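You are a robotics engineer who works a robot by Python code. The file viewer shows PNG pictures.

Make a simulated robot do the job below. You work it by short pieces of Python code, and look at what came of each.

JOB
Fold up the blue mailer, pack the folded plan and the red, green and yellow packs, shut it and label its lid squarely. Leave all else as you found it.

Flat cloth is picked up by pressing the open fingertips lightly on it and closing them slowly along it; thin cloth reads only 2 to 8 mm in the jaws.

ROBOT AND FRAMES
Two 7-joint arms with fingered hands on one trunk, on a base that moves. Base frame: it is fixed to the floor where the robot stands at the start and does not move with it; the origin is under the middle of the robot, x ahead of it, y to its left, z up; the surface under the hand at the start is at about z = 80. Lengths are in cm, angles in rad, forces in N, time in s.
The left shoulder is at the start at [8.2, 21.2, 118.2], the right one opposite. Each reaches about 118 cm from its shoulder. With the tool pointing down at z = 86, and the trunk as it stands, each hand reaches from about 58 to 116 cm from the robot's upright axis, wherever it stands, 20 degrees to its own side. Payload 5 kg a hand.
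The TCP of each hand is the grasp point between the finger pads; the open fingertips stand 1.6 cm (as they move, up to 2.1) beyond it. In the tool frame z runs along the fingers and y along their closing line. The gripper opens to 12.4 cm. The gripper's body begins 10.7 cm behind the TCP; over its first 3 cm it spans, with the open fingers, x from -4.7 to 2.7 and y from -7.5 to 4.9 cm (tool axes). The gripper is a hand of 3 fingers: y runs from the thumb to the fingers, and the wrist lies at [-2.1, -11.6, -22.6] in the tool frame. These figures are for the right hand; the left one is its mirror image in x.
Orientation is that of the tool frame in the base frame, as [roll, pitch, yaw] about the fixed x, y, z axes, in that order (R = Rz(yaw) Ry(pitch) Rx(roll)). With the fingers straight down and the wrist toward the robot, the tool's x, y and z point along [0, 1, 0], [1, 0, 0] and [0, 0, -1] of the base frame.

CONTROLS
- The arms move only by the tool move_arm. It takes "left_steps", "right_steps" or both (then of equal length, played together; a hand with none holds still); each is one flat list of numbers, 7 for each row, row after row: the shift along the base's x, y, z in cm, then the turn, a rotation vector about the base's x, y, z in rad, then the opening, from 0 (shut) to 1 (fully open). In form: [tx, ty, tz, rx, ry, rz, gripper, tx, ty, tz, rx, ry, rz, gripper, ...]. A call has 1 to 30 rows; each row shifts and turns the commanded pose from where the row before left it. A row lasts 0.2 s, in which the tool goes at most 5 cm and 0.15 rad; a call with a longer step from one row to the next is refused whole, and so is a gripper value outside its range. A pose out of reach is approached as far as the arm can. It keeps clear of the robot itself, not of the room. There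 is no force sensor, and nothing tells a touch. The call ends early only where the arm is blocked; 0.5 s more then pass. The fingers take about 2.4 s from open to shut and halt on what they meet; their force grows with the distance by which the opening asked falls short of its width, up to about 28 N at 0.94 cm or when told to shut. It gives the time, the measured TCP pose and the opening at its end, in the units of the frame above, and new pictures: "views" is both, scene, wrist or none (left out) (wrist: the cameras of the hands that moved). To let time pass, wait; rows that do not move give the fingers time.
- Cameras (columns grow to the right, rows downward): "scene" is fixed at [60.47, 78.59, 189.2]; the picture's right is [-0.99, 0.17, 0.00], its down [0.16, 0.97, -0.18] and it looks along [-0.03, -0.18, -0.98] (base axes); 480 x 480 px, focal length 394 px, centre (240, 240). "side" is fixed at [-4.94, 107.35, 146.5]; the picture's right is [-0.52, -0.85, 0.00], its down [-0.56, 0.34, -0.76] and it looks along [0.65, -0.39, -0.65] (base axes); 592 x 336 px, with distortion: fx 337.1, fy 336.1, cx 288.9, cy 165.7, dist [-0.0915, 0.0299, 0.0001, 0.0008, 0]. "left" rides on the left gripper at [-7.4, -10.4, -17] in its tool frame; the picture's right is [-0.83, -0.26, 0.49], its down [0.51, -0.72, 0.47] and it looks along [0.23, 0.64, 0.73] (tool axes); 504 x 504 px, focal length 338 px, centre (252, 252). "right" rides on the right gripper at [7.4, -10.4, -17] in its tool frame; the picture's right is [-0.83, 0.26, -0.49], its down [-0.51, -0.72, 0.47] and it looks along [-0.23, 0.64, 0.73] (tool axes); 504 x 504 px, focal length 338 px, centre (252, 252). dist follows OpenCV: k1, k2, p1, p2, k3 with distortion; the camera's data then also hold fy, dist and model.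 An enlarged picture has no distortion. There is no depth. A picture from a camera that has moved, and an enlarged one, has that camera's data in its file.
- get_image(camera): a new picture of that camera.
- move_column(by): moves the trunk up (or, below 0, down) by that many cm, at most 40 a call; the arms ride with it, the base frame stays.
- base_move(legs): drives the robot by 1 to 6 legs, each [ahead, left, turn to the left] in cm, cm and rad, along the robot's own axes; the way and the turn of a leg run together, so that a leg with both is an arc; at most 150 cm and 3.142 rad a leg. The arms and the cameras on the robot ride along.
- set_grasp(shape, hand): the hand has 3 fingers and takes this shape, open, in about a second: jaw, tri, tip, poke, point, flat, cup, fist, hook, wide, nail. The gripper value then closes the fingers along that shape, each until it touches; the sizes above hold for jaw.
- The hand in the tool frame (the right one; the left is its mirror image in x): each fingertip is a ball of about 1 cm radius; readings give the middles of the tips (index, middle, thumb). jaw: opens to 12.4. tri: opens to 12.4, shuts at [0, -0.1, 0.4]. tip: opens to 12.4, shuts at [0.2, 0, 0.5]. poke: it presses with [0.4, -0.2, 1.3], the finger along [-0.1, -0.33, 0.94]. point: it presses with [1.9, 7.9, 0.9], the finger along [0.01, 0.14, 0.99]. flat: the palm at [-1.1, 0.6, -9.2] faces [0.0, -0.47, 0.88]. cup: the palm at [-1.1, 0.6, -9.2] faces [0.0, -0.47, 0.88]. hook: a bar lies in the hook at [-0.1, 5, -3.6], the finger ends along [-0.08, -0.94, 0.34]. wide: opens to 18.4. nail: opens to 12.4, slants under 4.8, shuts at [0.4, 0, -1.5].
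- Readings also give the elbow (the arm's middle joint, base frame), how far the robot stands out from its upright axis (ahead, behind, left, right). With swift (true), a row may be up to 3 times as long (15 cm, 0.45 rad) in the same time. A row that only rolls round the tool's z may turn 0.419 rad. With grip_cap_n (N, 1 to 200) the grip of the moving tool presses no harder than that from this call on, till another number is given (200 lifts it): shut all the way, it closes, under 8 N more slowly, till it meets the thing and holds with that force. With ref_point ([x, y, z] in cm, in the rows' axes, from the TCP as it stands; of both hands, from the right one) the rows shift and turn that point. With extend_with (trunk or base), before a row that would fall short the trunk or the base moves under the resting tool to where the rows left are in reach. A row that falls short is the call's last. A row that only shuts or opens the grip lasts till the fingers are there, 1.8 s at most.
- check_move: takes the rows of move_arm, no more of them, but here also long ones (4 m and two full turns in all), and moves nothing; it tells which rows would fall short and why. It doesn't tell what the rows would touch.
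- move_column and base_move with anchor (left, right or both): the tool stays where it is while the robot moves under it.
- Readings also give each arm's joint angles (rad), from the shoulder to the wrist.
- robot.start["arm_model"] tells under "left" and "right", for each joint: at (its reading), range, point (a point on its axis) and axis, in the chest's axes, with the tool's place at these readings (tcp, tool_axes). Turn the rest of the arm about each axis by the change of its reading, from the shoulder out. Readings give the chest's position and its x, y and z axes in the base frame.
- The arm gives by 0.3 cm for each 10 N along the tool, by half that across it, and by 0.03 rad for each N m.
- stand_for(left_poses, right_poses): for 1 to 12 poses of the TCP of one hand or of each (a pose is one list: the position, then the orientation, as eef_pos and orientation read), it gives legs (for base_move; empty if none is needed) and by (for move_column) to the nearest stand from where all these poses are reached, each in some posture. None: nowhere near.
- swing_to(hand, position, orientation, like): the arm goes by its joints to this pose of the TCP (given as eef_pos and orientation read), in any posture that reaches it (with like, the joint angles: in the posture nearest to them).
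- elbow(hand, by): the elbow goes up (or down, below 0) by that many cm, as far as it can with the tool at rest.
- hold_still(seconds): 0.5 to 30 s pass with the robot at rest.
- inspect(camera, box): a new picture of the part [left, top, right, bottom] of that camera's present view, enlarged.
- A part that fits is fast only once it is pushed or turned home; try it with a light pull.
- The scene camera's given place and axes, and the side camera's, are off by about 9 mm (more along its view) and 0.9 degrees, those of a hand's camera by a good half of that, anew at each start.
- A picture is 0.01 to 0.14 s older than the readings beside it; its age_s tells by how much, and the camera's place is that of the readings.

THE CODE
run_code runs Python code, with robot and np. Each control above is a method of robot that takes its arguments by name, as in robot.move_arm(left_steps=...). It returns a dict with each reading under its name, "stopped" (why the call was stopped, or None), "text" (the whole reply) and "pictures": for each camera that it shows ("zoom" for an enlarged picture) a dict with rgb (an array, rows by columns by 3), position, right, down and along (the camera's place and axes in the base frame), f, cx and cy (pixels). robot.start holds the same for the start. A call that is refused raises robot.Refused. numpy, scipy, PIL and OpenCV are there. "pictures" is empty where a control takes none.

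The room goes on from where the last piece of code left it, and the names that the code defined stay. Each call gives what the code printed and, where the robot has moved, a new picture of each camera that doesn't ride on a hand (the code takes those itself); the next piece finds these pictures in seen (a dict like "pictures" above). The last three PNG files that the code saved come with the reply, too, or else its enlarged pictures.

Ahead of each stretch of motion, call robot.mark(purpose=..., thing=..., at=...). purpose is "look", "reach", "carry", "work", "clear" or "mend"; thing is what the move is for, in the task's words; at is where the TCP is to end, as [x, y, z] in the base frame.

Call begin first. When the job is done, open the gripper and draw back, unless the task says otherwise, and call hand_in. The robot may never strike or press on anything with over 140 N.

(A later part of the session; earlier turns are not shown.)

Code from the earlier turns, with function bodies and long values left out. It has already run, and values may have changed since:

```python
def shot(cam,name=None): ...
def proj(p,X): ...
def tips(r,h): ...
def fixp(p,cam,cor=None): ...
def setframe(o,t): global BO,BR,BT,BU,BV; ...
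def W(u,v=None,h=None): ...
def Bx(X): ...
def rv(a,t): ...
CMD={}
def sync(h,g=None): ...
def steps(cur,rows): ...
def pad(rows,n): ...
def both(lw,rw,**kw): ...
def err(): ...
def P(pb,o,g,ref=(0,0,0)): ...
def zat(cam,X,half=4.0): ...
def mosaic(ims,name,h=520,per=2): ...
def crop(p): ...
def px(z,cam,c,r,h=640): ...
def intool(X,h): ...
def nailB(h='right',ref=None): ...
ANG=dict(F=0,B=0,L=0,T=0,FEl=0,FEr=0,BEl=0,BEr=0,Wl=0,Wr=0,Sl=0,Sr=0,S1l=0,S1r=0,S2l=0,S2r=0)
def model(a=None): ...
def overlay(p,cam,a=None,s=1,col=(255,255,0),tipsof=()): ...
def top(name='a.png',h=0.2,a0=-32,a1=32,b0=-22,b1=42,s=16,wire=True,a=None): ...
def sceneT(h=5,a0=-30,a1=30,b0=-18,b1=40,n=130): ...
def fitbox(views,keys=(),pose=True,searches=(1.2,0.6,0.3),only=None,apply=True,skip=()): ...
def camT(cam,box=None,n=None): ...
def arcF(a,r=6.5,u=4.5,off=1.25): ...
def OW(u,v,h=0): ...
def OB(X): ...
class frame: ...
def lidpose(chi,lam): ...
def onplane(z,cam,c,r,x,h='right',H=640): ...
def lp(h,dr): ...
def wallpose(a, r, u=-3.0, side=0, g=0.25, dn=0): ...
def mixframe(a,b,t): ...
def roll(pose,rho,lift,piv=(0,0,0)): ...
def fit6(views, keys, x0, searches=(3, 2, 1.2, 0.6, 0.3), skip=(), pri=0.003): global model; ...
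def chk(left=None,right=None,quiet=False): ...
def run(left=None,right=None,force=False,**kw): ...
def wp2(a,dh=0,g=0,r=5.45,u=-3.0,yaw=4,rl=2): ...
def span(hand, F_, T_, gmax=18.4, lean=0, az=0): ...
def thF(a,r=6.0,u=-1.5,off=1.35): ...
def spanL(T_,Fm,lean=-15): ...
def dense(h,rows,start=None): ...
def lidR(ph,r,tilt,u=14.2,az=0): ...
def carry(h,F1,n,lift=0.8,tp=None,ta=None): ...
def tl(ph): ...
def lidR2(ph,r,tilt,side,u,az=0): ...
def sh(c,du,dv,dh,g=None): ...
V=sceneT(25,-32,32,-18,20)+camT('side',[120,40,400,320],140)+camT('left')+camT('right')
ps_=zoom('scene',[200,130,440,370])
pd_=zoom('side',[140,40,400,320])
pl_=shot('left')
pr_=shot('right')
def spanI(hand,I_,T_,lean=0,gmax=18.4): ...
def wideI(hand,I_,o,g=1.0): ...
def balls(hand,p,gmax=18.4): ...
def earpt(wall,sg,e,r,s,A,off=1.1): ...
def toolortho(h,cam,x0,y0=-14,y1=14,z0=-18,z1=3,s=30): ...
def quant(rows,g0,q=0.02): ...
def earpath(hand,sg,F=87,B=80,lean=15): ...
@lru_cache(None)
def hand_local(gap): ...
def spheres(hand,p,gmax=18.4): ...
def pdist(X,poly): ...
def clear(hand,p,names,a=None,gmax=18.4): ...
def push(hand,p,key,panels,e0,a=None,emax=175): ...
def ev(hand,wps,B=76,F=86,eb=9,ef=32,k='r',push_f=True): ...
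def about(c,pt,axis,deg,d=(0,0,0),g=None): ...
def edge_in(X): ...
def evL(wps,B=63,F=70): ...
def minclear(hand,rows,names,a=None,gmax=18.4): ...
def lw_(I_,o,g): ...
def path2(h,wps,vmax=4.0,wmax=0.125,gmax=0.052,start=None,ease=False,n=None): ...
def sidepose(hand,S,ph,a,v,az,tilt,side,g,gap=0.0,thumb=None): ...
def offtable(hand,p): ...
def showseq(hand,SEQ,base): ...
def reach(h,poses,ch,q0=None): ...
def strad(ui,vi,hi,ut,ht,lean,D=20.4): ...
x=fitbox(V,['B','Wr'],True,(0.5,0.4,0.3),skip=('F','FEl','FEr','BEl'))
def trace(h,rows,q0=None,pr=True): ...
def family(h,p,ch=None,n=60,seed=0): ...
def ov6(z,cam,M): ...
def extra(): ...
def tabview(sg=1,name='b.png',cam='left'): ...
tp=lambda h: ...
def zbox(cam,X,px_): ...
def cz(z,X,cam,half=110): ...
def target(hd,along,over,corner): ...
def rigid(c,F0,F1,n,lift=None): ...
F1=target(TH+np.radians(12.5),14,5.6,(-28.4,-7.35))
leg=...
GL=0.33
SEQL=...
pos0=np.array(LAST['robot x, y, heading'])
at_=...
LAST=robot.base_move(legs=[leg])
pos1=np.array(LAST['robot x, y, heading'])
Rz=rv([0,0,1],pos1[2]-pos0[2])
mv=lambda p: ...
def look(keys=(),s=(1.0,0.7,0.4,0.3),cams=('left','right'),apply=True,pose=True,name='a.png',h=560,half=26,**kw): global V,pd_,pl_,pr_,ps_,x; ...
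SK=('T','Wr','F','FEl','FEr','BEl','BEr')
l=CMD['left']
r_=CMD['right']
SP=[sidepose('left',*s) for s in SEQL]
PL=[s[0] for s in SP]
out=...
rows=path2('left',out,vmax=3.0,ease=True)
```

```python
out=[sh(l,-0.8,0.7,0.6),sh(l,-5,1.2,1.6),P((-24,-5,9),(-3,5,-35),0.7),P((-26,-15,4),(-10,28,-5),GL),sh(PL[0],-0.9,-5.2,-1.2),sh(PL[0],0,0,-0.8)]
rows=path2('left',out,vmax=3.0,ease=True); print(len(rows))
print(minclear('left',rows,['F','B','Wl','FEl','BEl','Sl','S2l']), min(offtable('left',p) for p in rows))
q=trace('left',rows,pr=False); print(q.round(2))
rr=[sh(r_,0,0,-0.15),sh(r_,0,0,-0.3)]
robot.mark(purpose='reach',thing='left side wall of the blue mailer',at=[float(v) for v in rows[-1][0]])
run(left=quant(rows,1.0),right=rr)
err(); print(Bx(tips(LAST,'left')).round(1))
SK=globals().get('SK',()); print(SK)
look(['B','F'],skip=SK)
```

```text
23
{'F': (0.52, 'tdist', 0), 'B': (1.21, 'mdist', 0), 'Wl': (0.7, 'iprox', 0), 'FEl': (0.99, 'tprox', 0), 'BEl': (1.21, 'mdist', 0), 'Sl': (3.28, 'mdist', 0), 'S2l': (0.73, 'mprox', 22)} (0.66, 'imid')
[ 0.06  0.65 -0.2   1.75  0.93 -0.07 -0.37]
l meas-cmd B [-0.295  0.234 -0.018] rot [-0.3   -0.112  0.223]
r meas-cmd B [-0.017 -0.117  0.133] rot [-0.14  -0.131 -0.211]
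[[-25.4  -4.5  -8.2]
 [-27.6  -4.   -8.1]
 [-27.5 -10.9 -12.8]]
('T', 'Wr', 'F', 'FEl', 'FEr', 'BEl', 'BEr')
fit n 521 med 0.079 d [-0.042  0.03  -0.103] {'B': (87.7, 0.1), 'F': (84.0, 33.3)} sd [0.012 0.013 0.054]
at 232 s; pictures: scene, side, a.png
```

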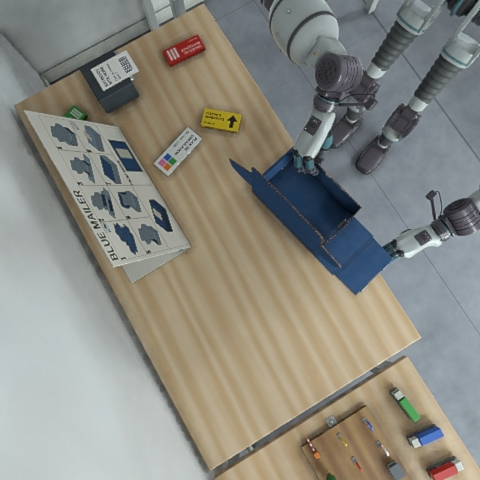

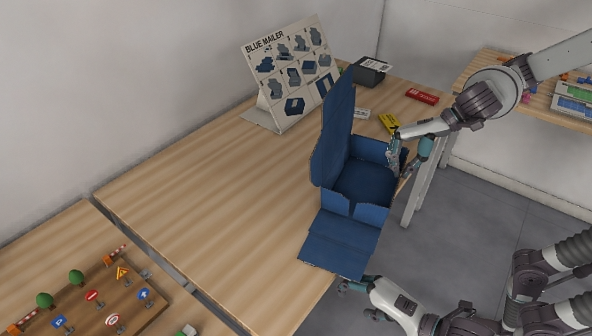

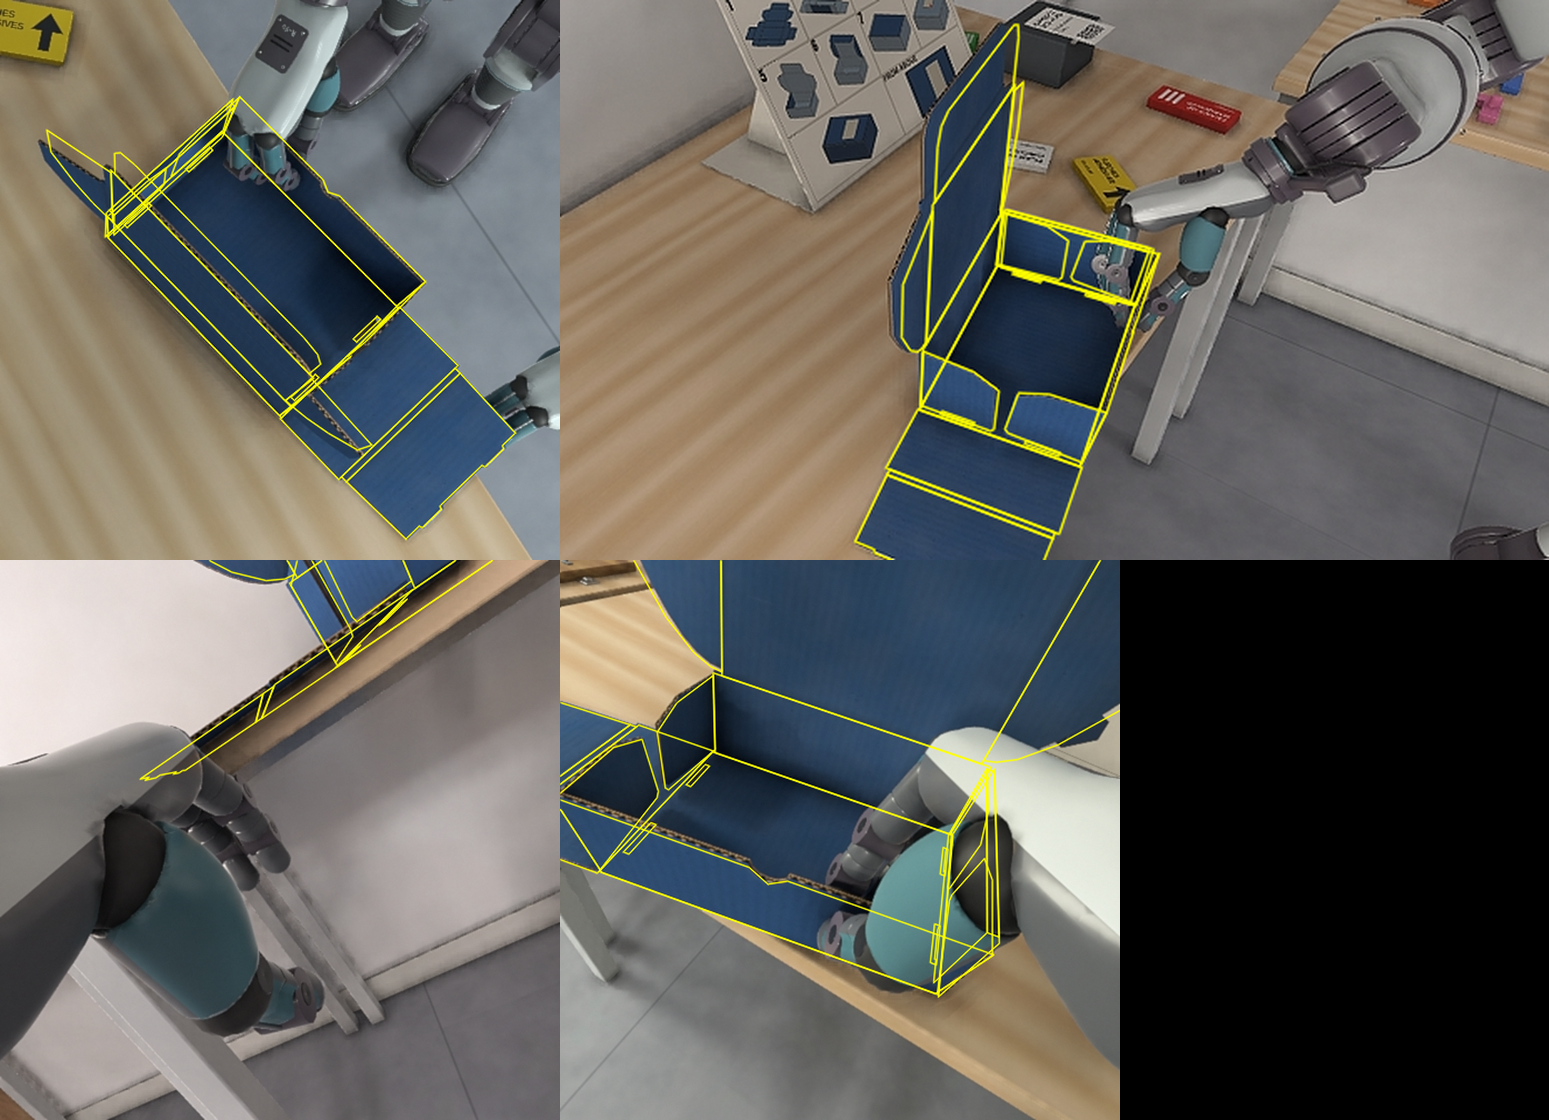

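```python
ANG.update(B=87,L=-3)
look(['B','L','FEl','BEl'],skip=('T','Wr','F','FEr','BEr'),name='b.png')
SP=[sidepose('left',*s) for s in SEQL]; PL=[s[0] for s in SP]
rows=path2('left',PL[:6],vmax=1.8,ease=True); print(len(rows),min(offtable('left',p) for p in rows))
robot.mark(purpose='work',thing='left side wall of the blue mailer',at=[float(v) for v in rows[-1][0]])
run(left=rows)
err(); ANG.update(Sl=86)
look(['Sl','S1l','B','L'],skip=SK)
```

```text
fit n 524 med 0.081 d [-0.014 -0.024 -0.054] {'B': (84.5, 0.3), 'L': (0.9, 0.5), 'FEl': (87.6, 0.4), 'BEl': (86.5, 0.7)} sd [0.012 0.014 0.056]
16 (0.49, 'imid')
l meas-cmd B [-0.224  0.111  0.044] rot [-0.407  0.342  0.284]
r meas-cmd B [-0.175  0.044  0.183] rot [-0.031 -0.126 -0.078]
fit n 630 med 0.065 d [ 0.393  0.477 -2.849] {'Sl': (81.0, 0.2), 'S1l': (10.0, 0.6), 'B': (78.9, 0.1), 'L': (9.7, 0.2)} sd [0.013 0.01  0.06 ]
at 236 s; pictures: scene, side, b.png, a.png
```

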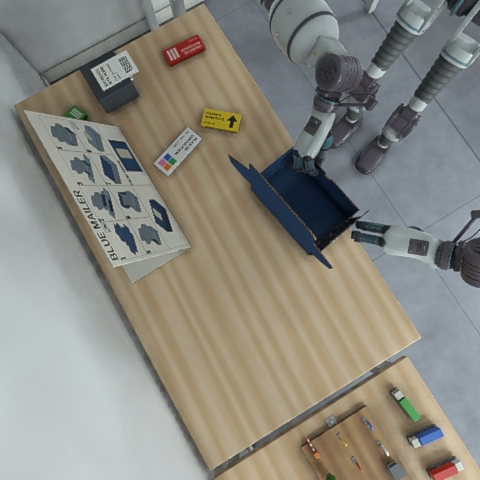

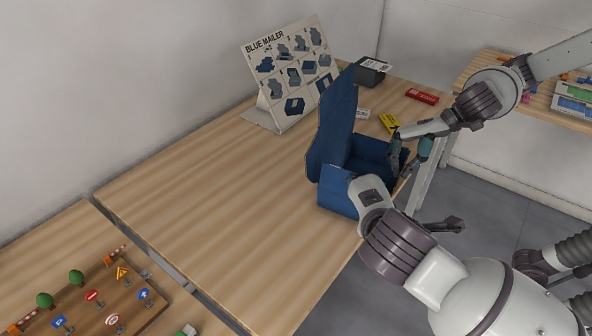

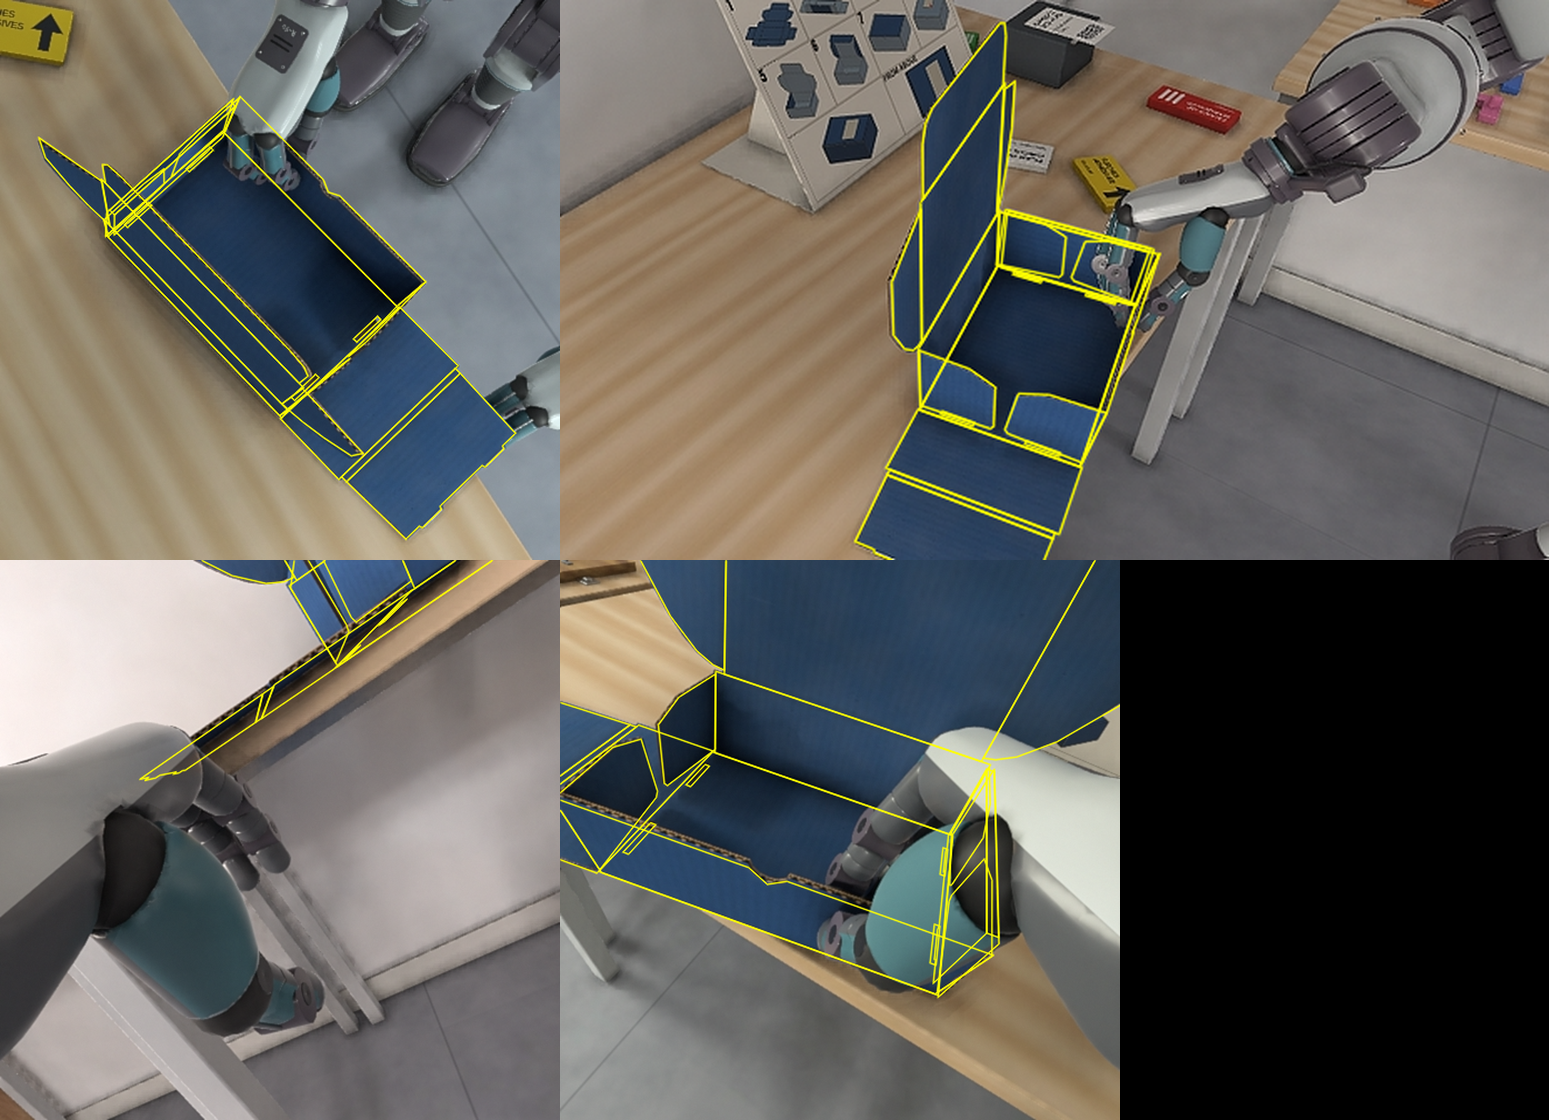

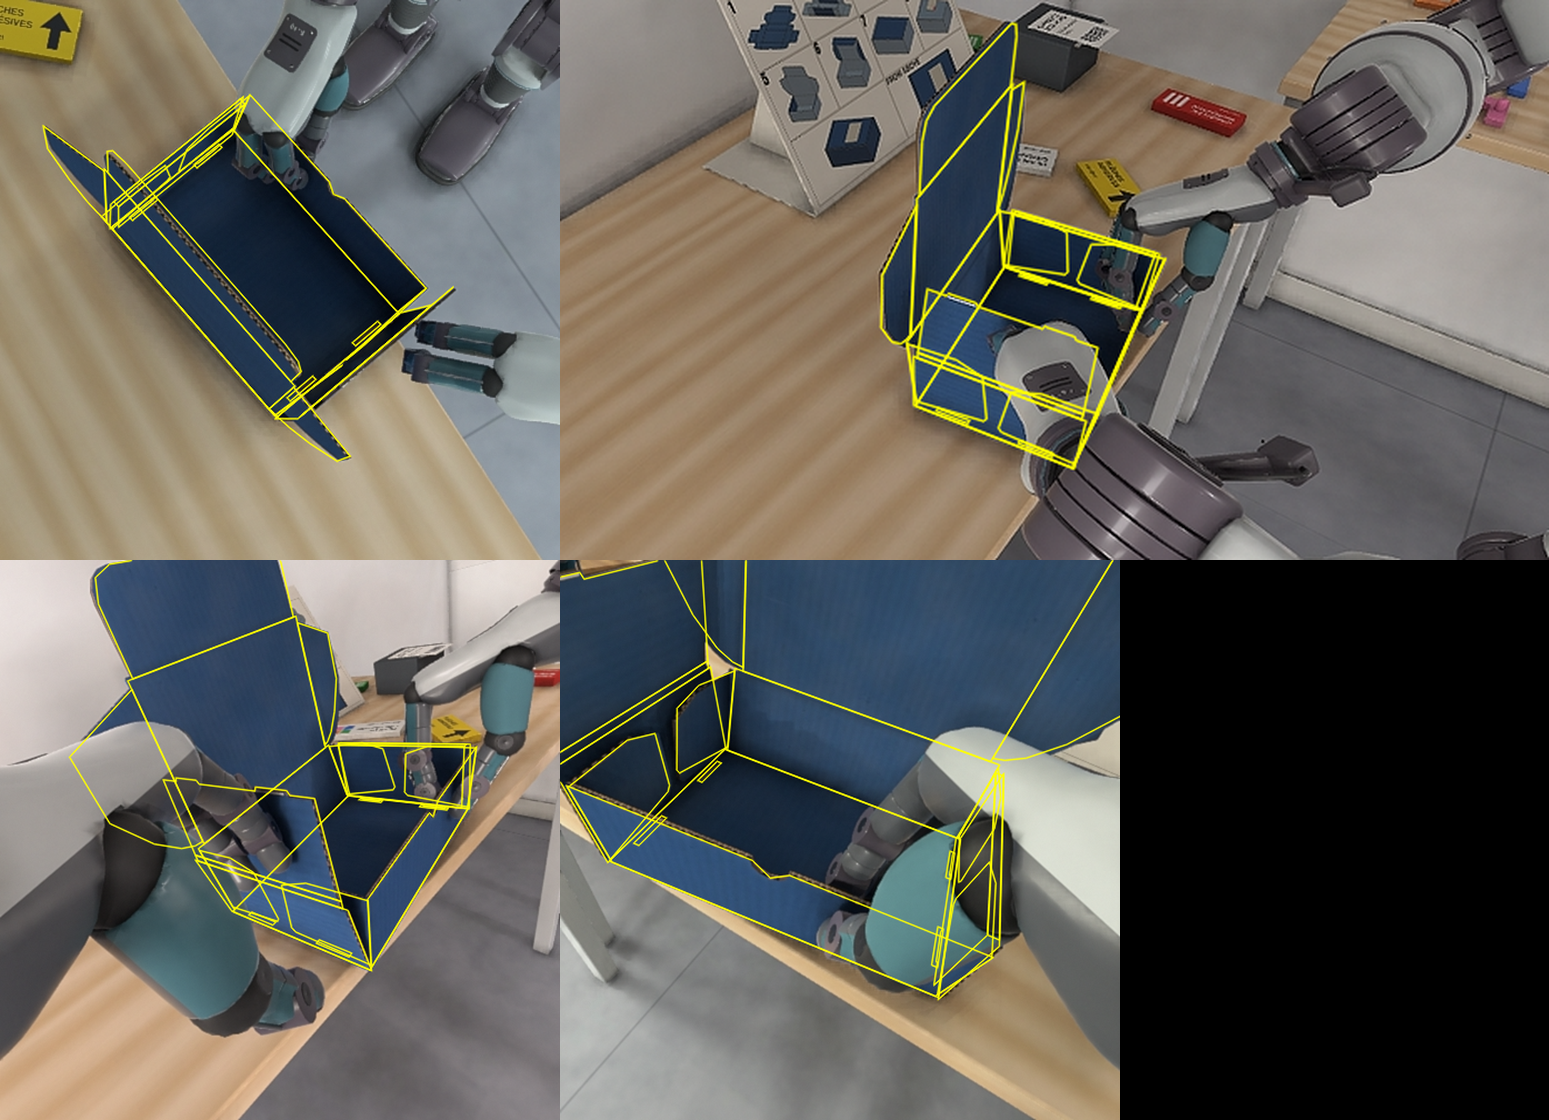

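```python
z1=zat('right',W(-12,4,6),7); z2=zat('left',W(12,2,4),9); z3=zat('side',W(12,2,4),9); z4=zat('scene',W(-12,0,6),11)
br=lambda z:np.clip(z['rgb']*1.7,0,255).astype(np.uint8)
mosaic([br(z1),br(z2),br(z3),br(z4)],'a.png',640,2)
```

```text
at 236 s; pictures: a.png
```

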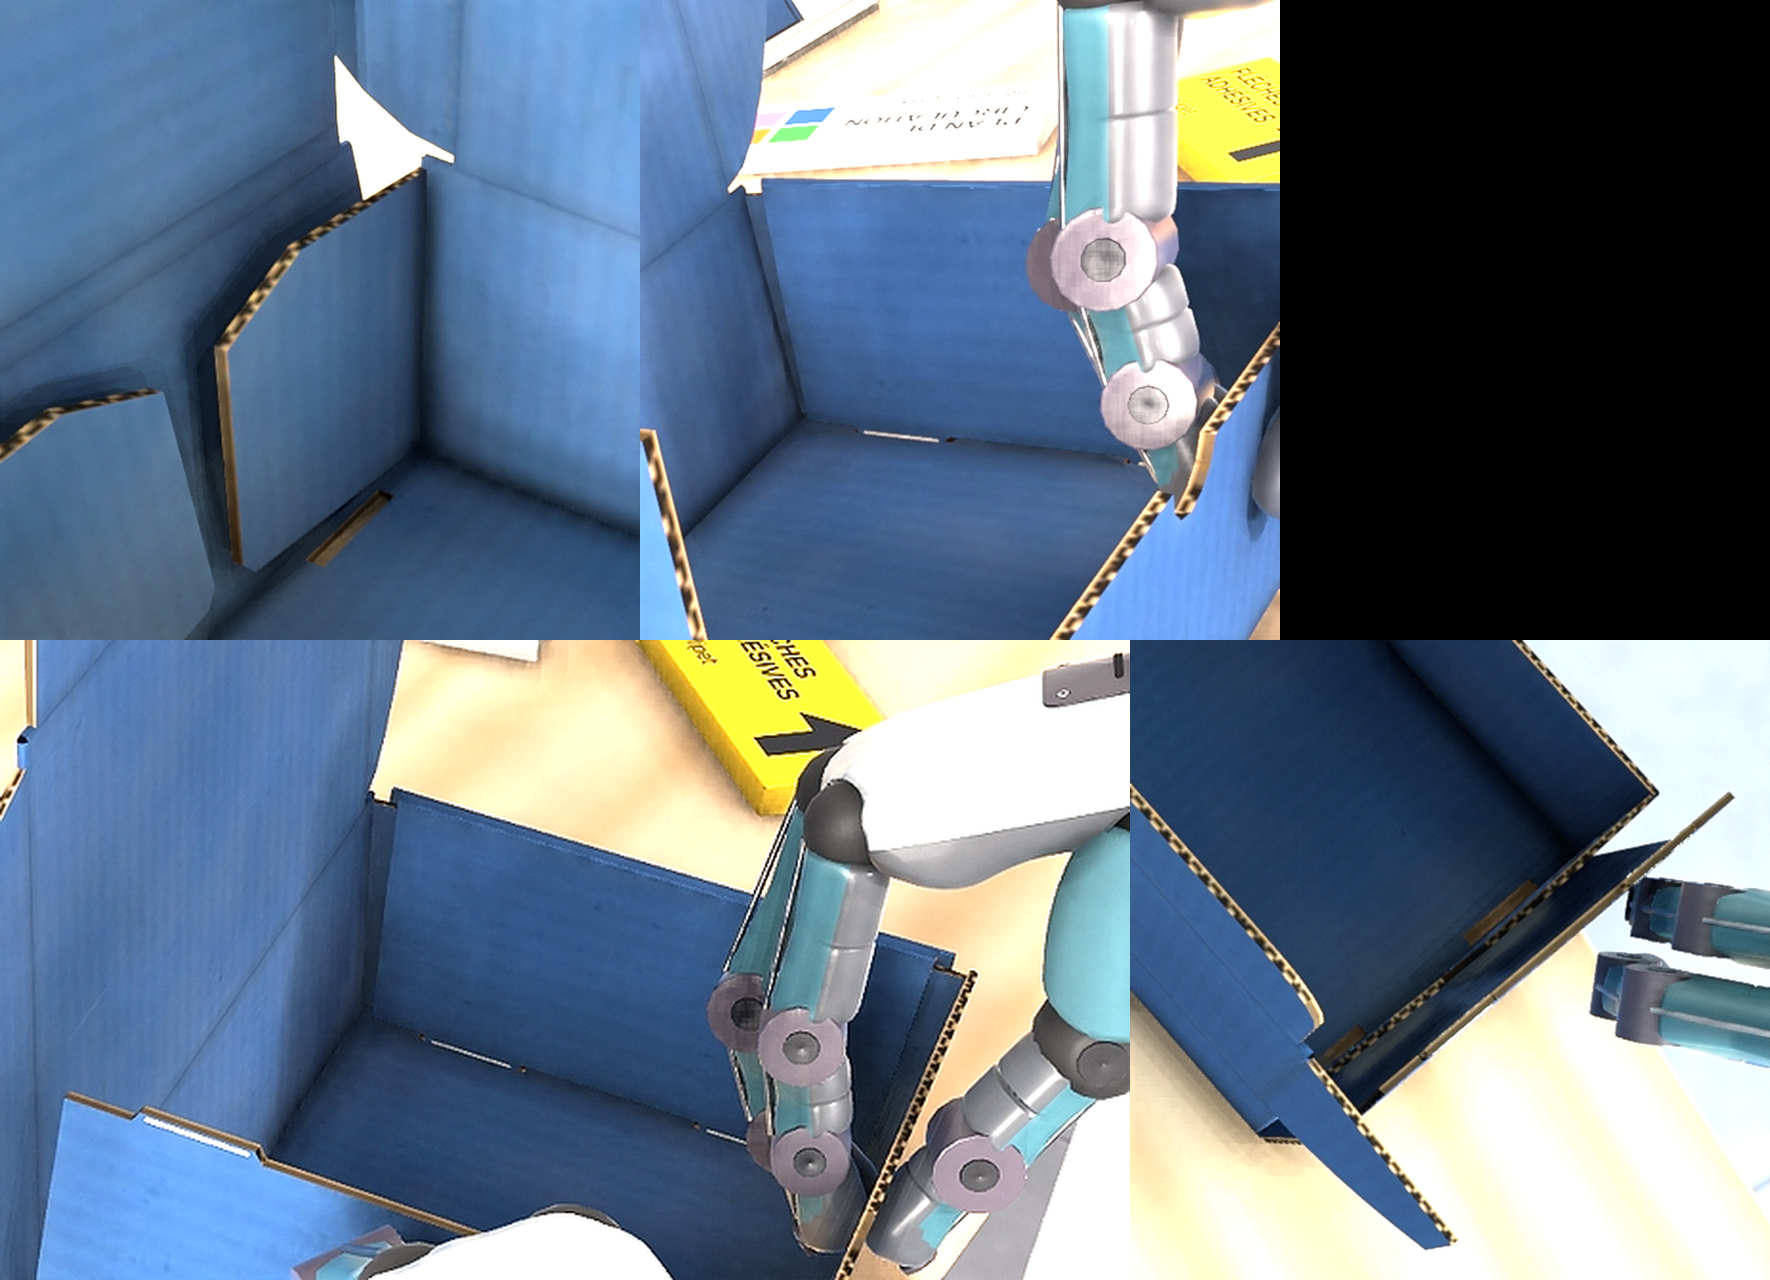

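```python
ims=[]
for a in ({},{'B':85,'L':3}):
    ims+= [np.clip(overlay(z,c,a)*1.5,0,255).astype(np.uint8) for z,c in((z1,'right'),(z2,'left'),(z4,'scene'))]
mosaic(ims,'a.png',620,3)
```

```text
at 236 s; pictures: a.png
```

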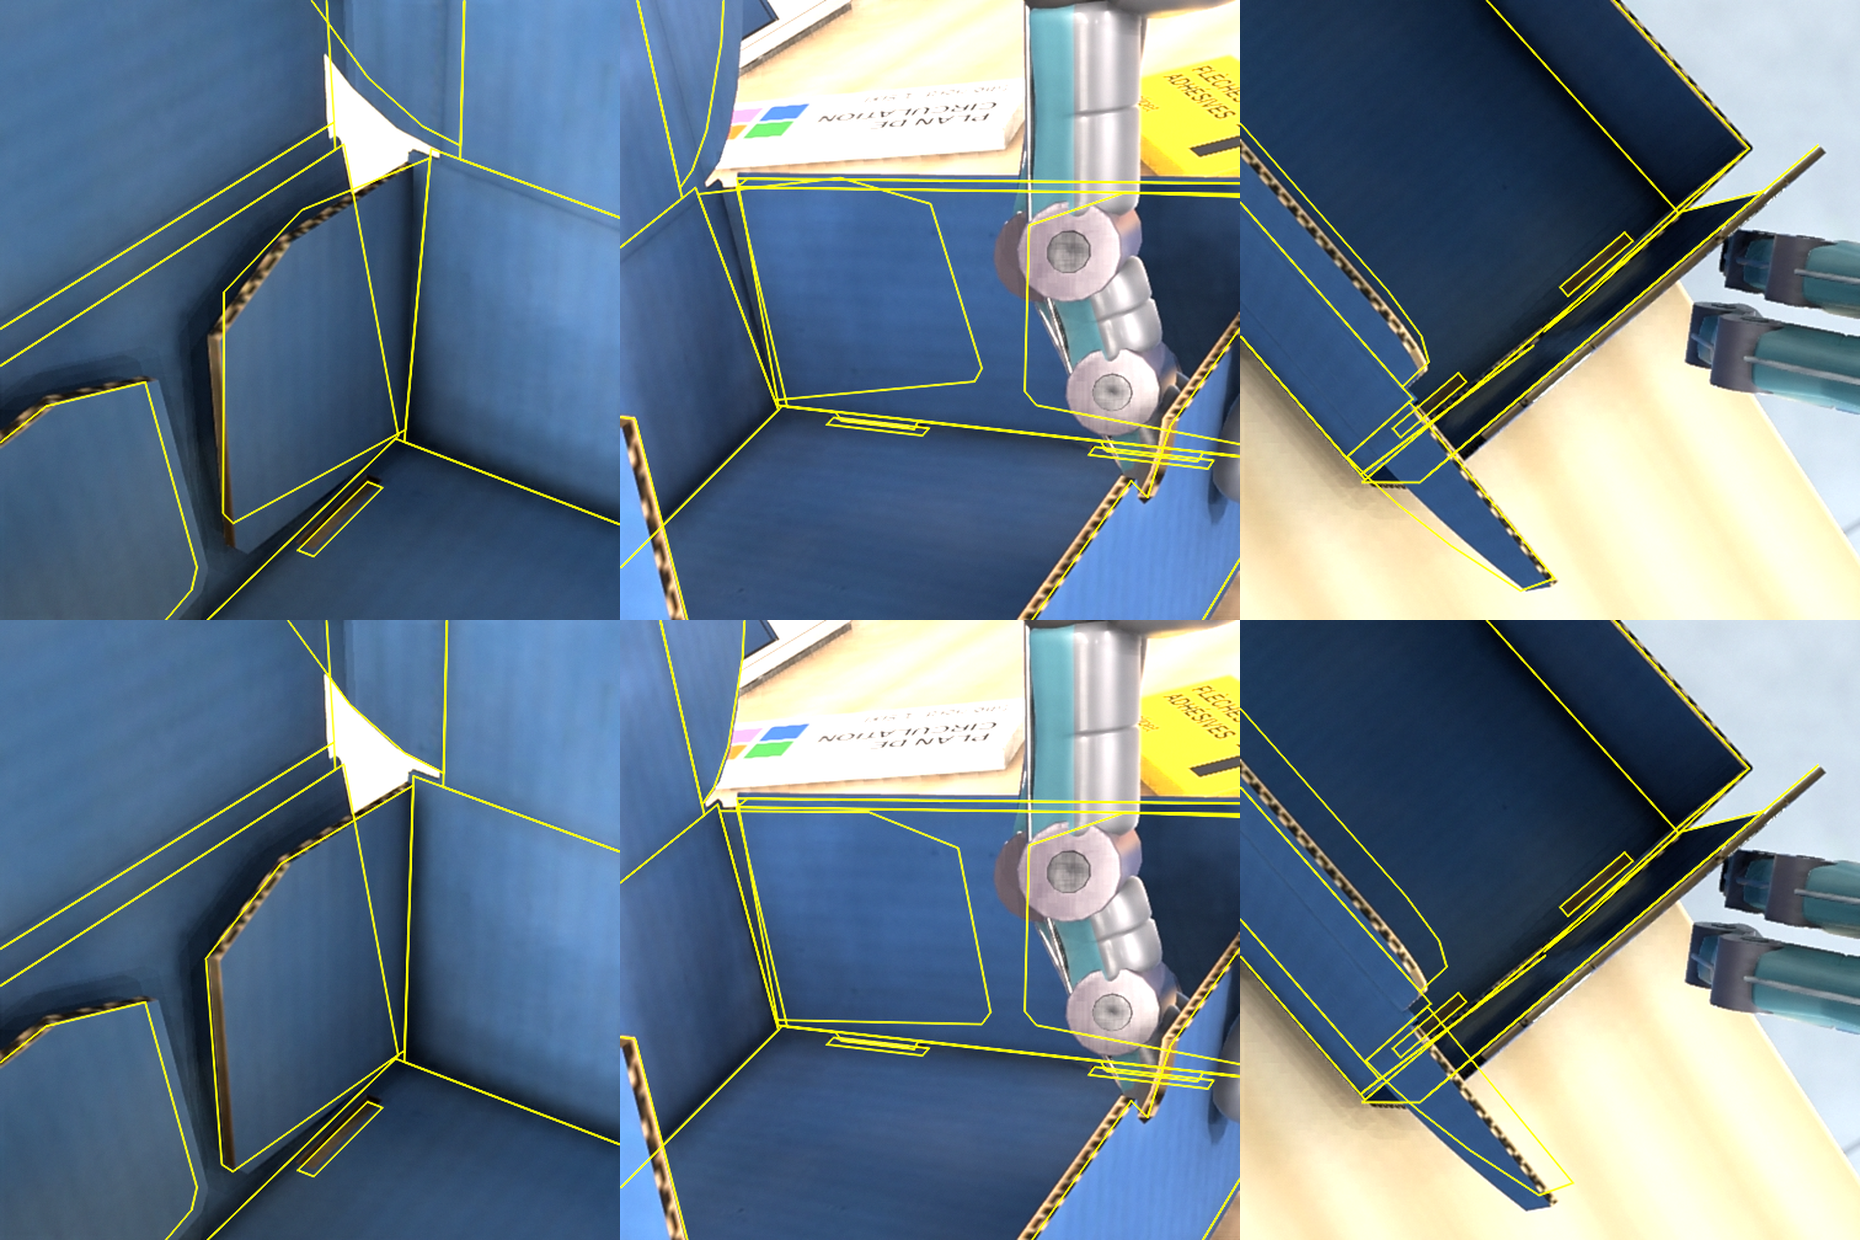

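```python
ANG.update(B=84.8,L=0.5)
look(['Sl','S1l'],s=(0.5,0.3,0.3),skip=SK,name='b.png')
SP=[sidepose('left',*s) for s in SEQL]; PL=[s[0] for s in SP]
rows=path2('left',PL[5:10],vmax=1.5,ease=True); print(len(rows))
robot.mark(purpose='work',thing='left side wall of the blue mailer',at=[float(v) for v in rows[-1][0]])
run(left=rows)
err(); ANG.update(Sl=90,S1l=45,S2l=45)
look(['Sl','S1l','S2l'],skip=SK)
```

```text
fit n 543 med 0.085 d [-0.025  0.011 -0.177] {'Sl': (81.4, 0.3), 'S1l': (9.3, 0.7)} sd [0.013 0.01  0.067]
9
l meas-cmd B [-0.181  0.038  0.253] rot [0.125 0.128 0.475]
r meas-cmd B [-0.169  0.007  0.183] rot [-0.025 -0.128 -0.021]
fit n 566 med 0.059 d [-0.067 -0.002  0.096] {'Sl': (89.3, 0.2), 'S1l': (1.3, 2.5), 'S2l': (-56.5, 12.1)} sd [0.013 0.009 0.063]
at 238 s; pictures: scene, side, b.png, a.png
```

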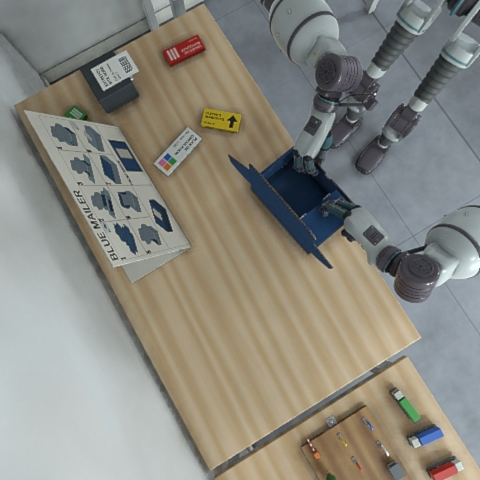

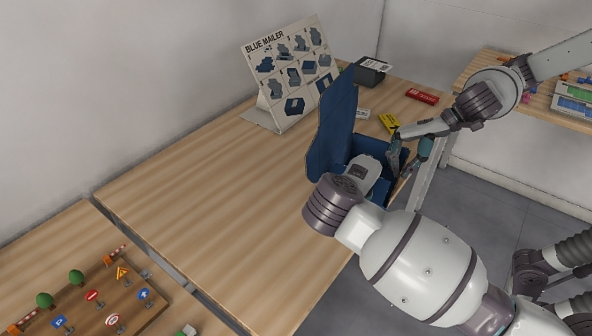

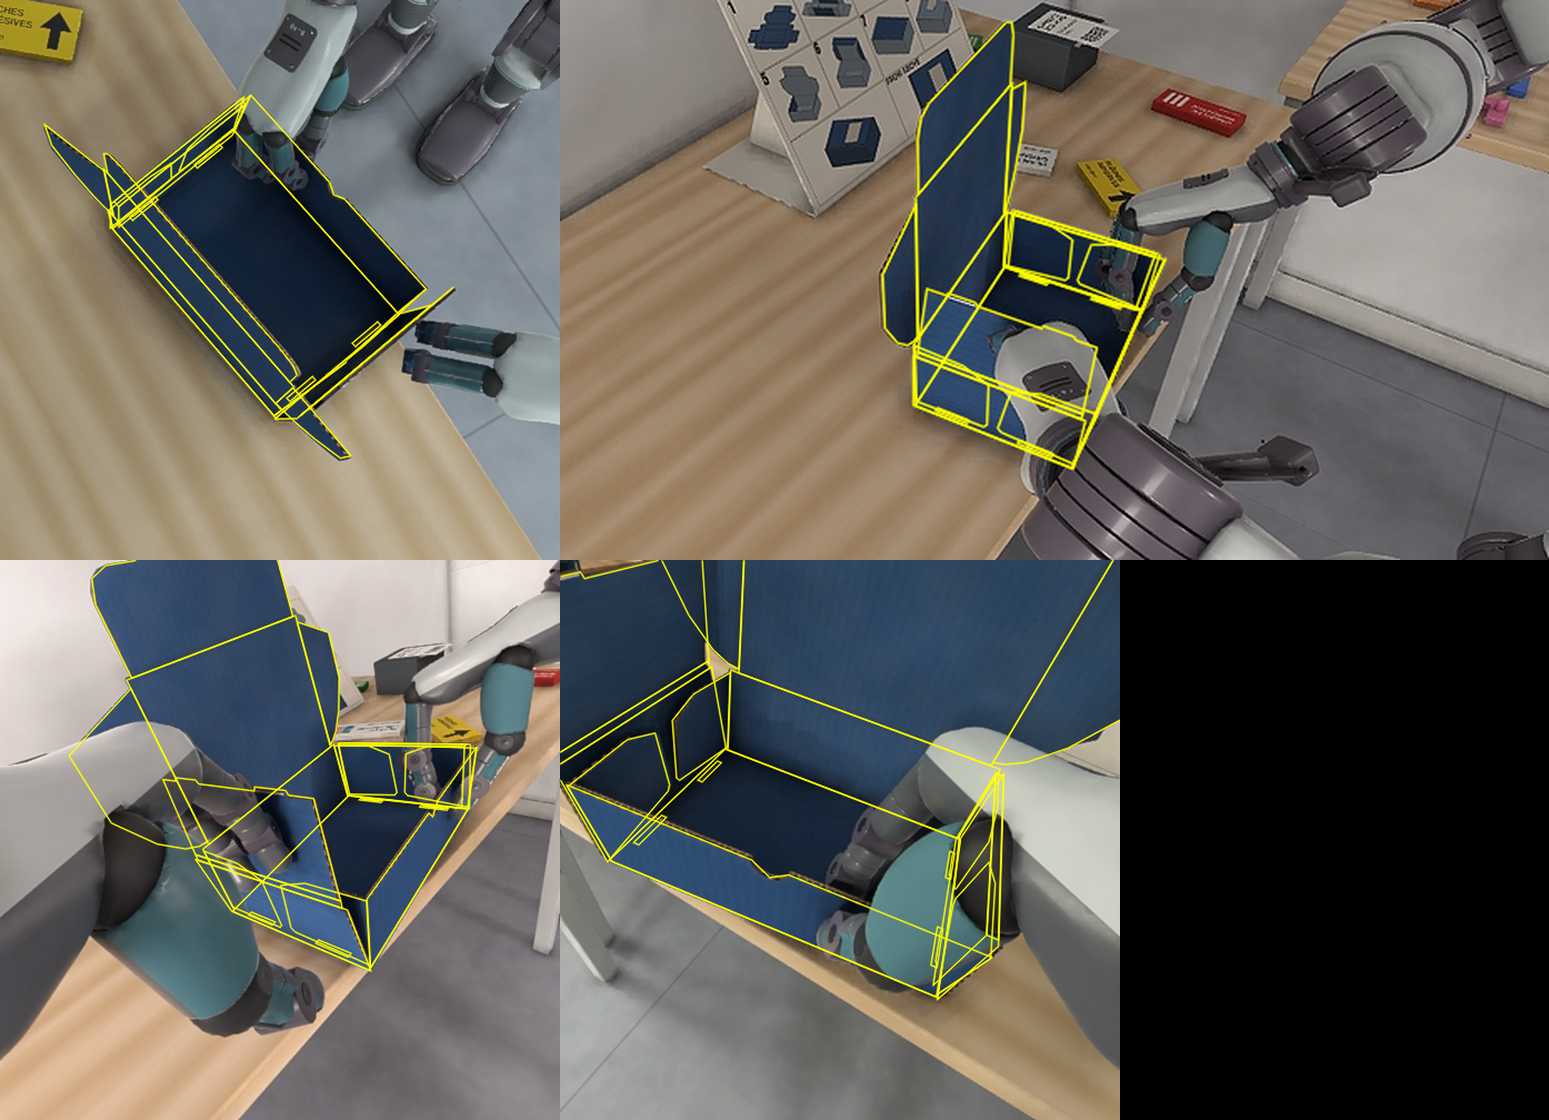

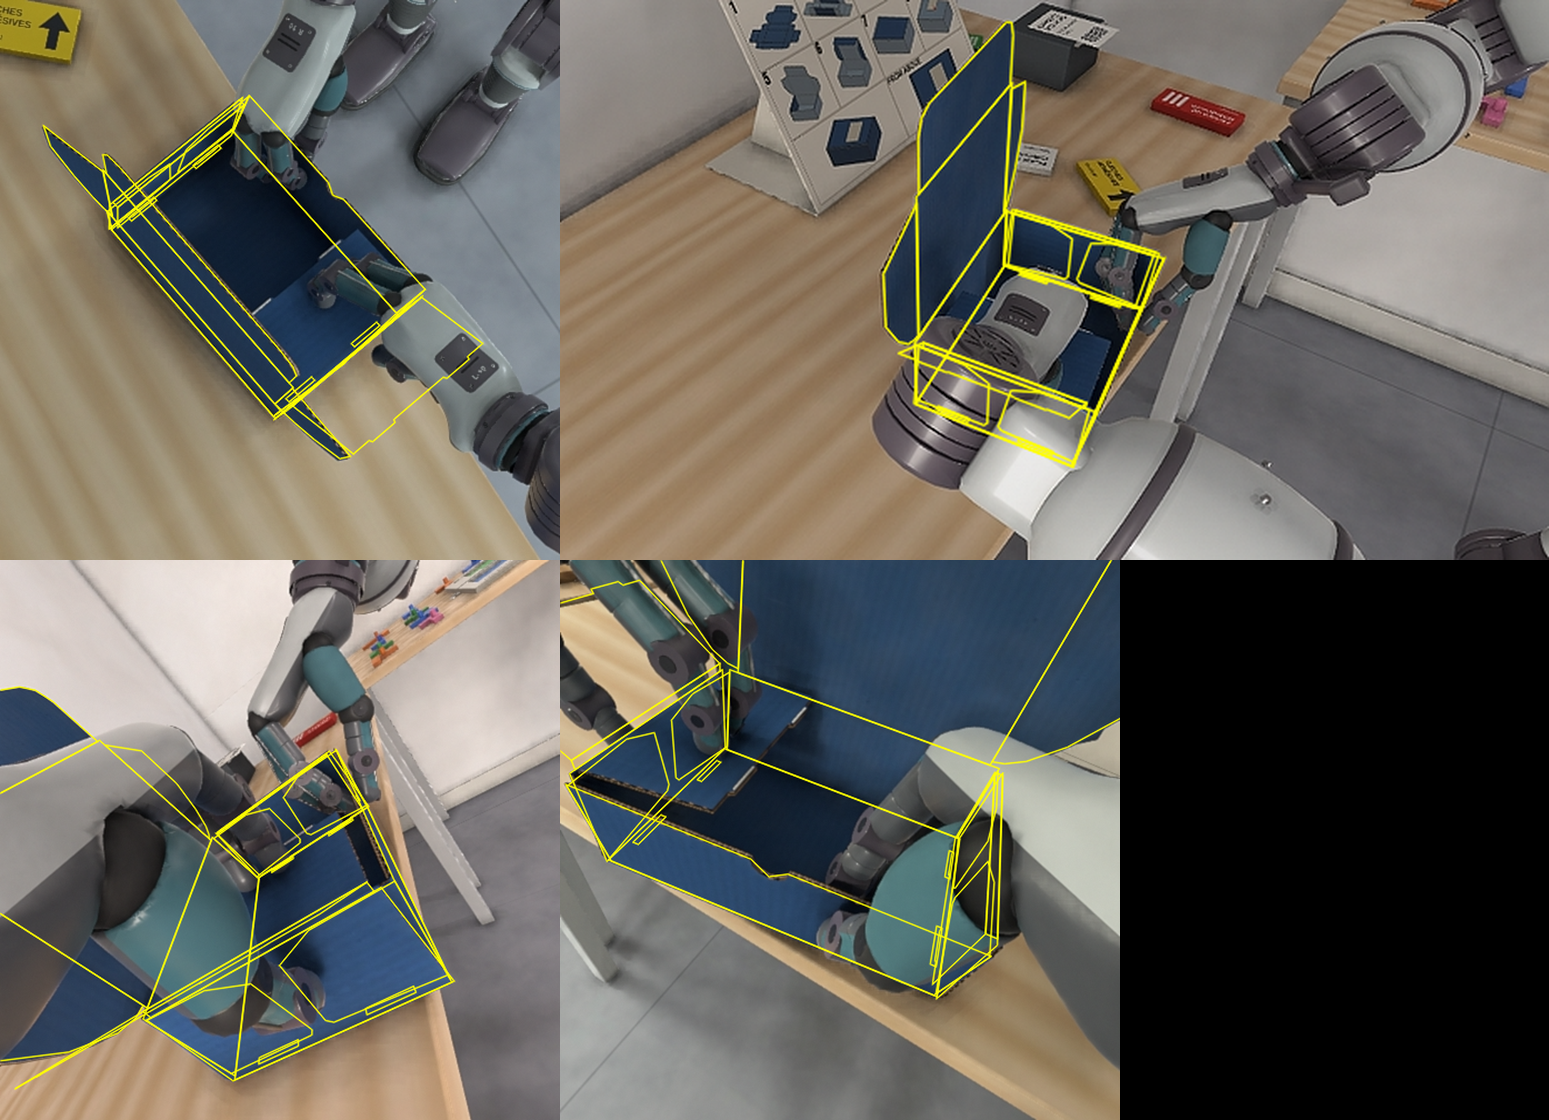

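```python
ANG.update(Sl=89.5,S1l=45,S2l=45)
z1=zat('right',W(-11,-7.5,7),4); z2=zat('left',W(-12,-8,7),4); z3=zat('left',W(-12,8,7),4); z4=zat('right',W(-11,7.5,7),5); z5=zat('scene',W(-11,-8,7),5)
mosaic([br(z) for z in(z1,z2,z3,z4,z5)],'a.png',600,3)
```

```text
at 238 s; pictures: a.png
```

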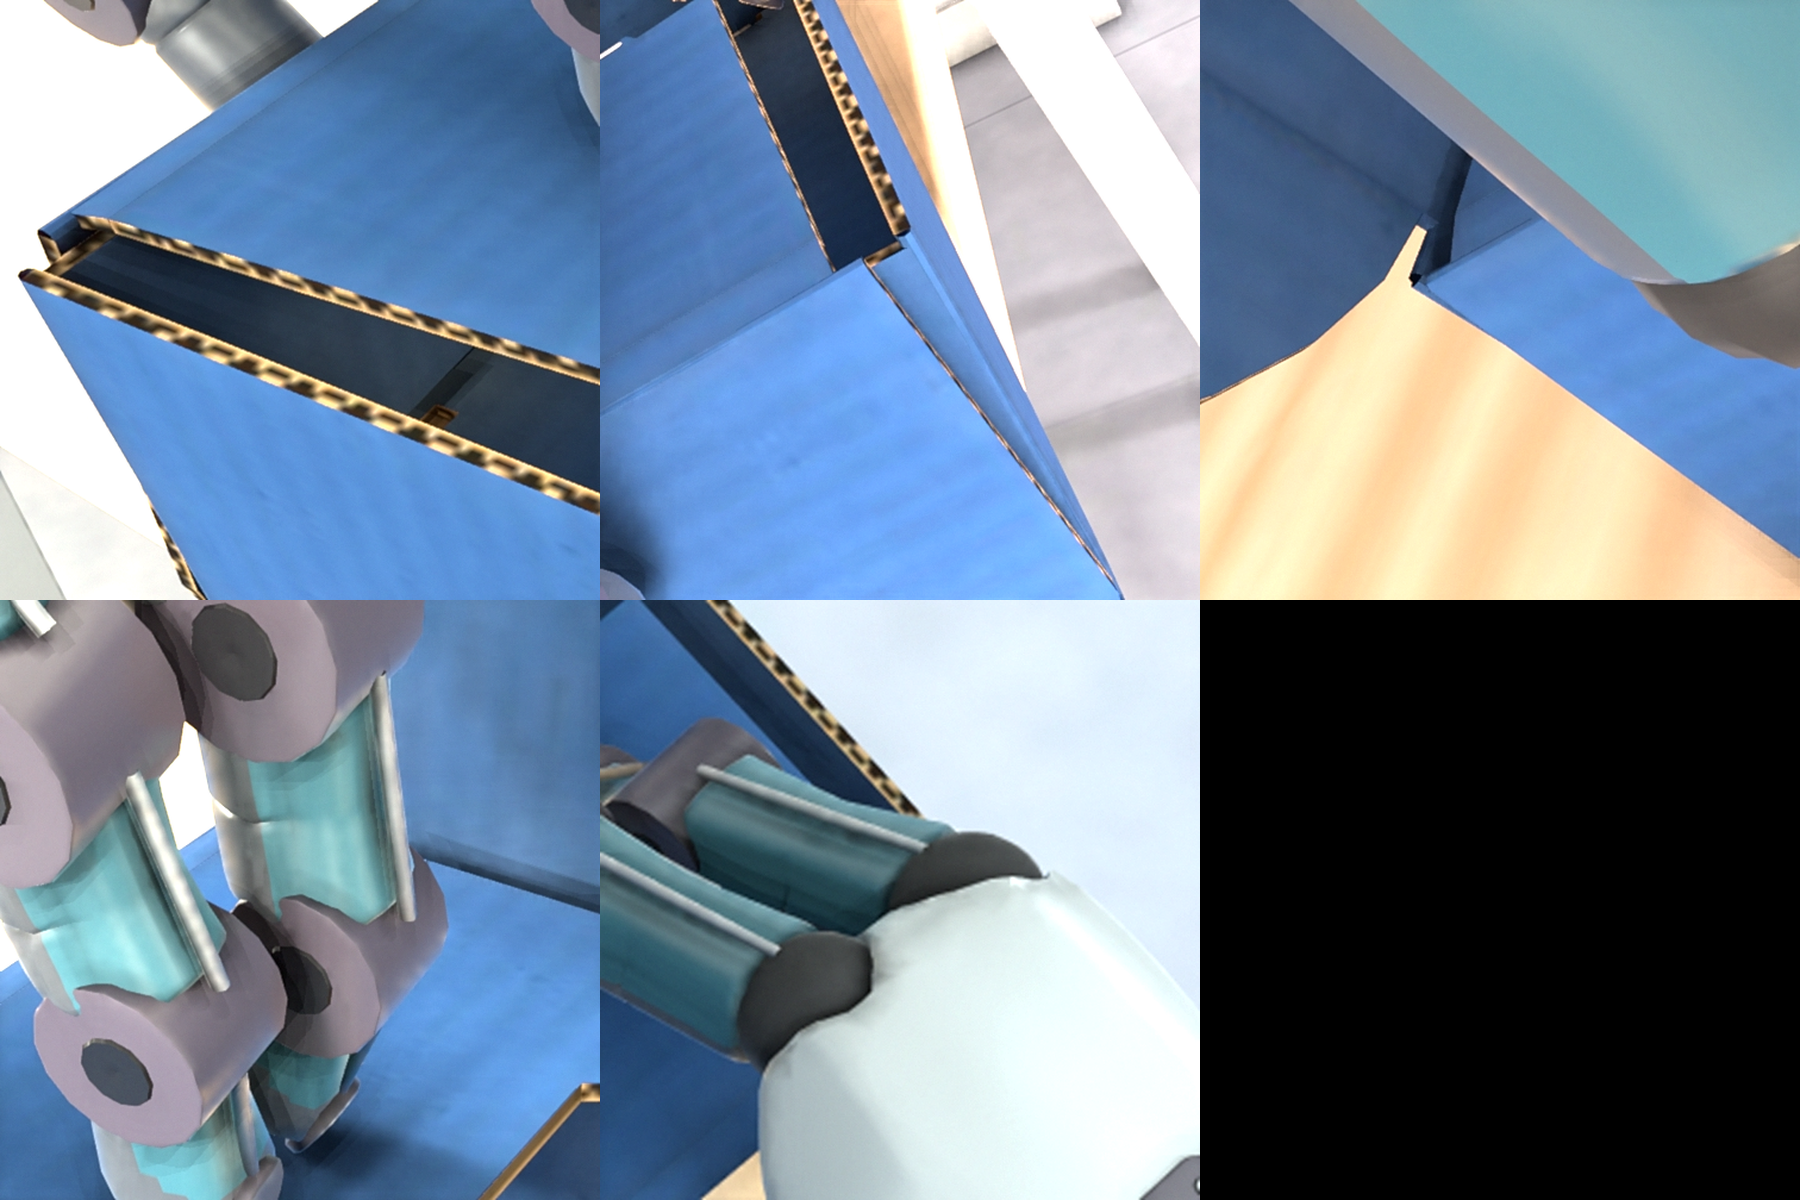

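```python
SP=[sidepose('left',*s) for s in SEQL]; PL=[s[0] for s in SP]
rows=path2('left',PL[10:],vmax=1.0,gmax=0.03,ease=True); print(len(rows))
r_=CMD['right']; rr=[about(r_,(0,-7.88,0.1),(-1,0,0),a) for a in(1,2,3,4)]
robot.mark(purpose='work',thing='left side wall of the blue mailer',at=[float(v) for v in rows[-1][0]])
run(left=quant(rows,GL),right=rr,grip_cap_n=200 if False else 14)
err(); print(LAST['left_finger_gap'],LAST['right_finger_gap'],Bx(tips(LAST,'left')).round(1))
ANG.update(Sl=90,S1l=88,S2l=88,F=87)
look([],skip=SK)
z1=zat('right',W(-11.6,4,0.5),4); z2=zat('right',W(-11.6,0,4),9);z3=zat('right',W(-11,-7.5,7),4)
mosaic([br(z) for z in(z1,z2,z3)],'b.png',600,3)
```

```text
11
l meas-cmd B [ 0.104 -0.096  0.318] rot [-0.039 -0.015  0.483]
r meas-cmd B [-0.454  0.073  0.194] rot [-0.05   0.112  0.067]
3.15 0.03 [[ -9.3  -3.    3.6]
 [ -9.3  -0.7   3.8]
 [-13.6  -2.3   3.7]]
fit n 514 med 0.077 d [-0.152 -0.017  0.454] {} sd [0.013 0.01  0.065]
at 241 s; pictures: scene, side, a.png, b.png
```

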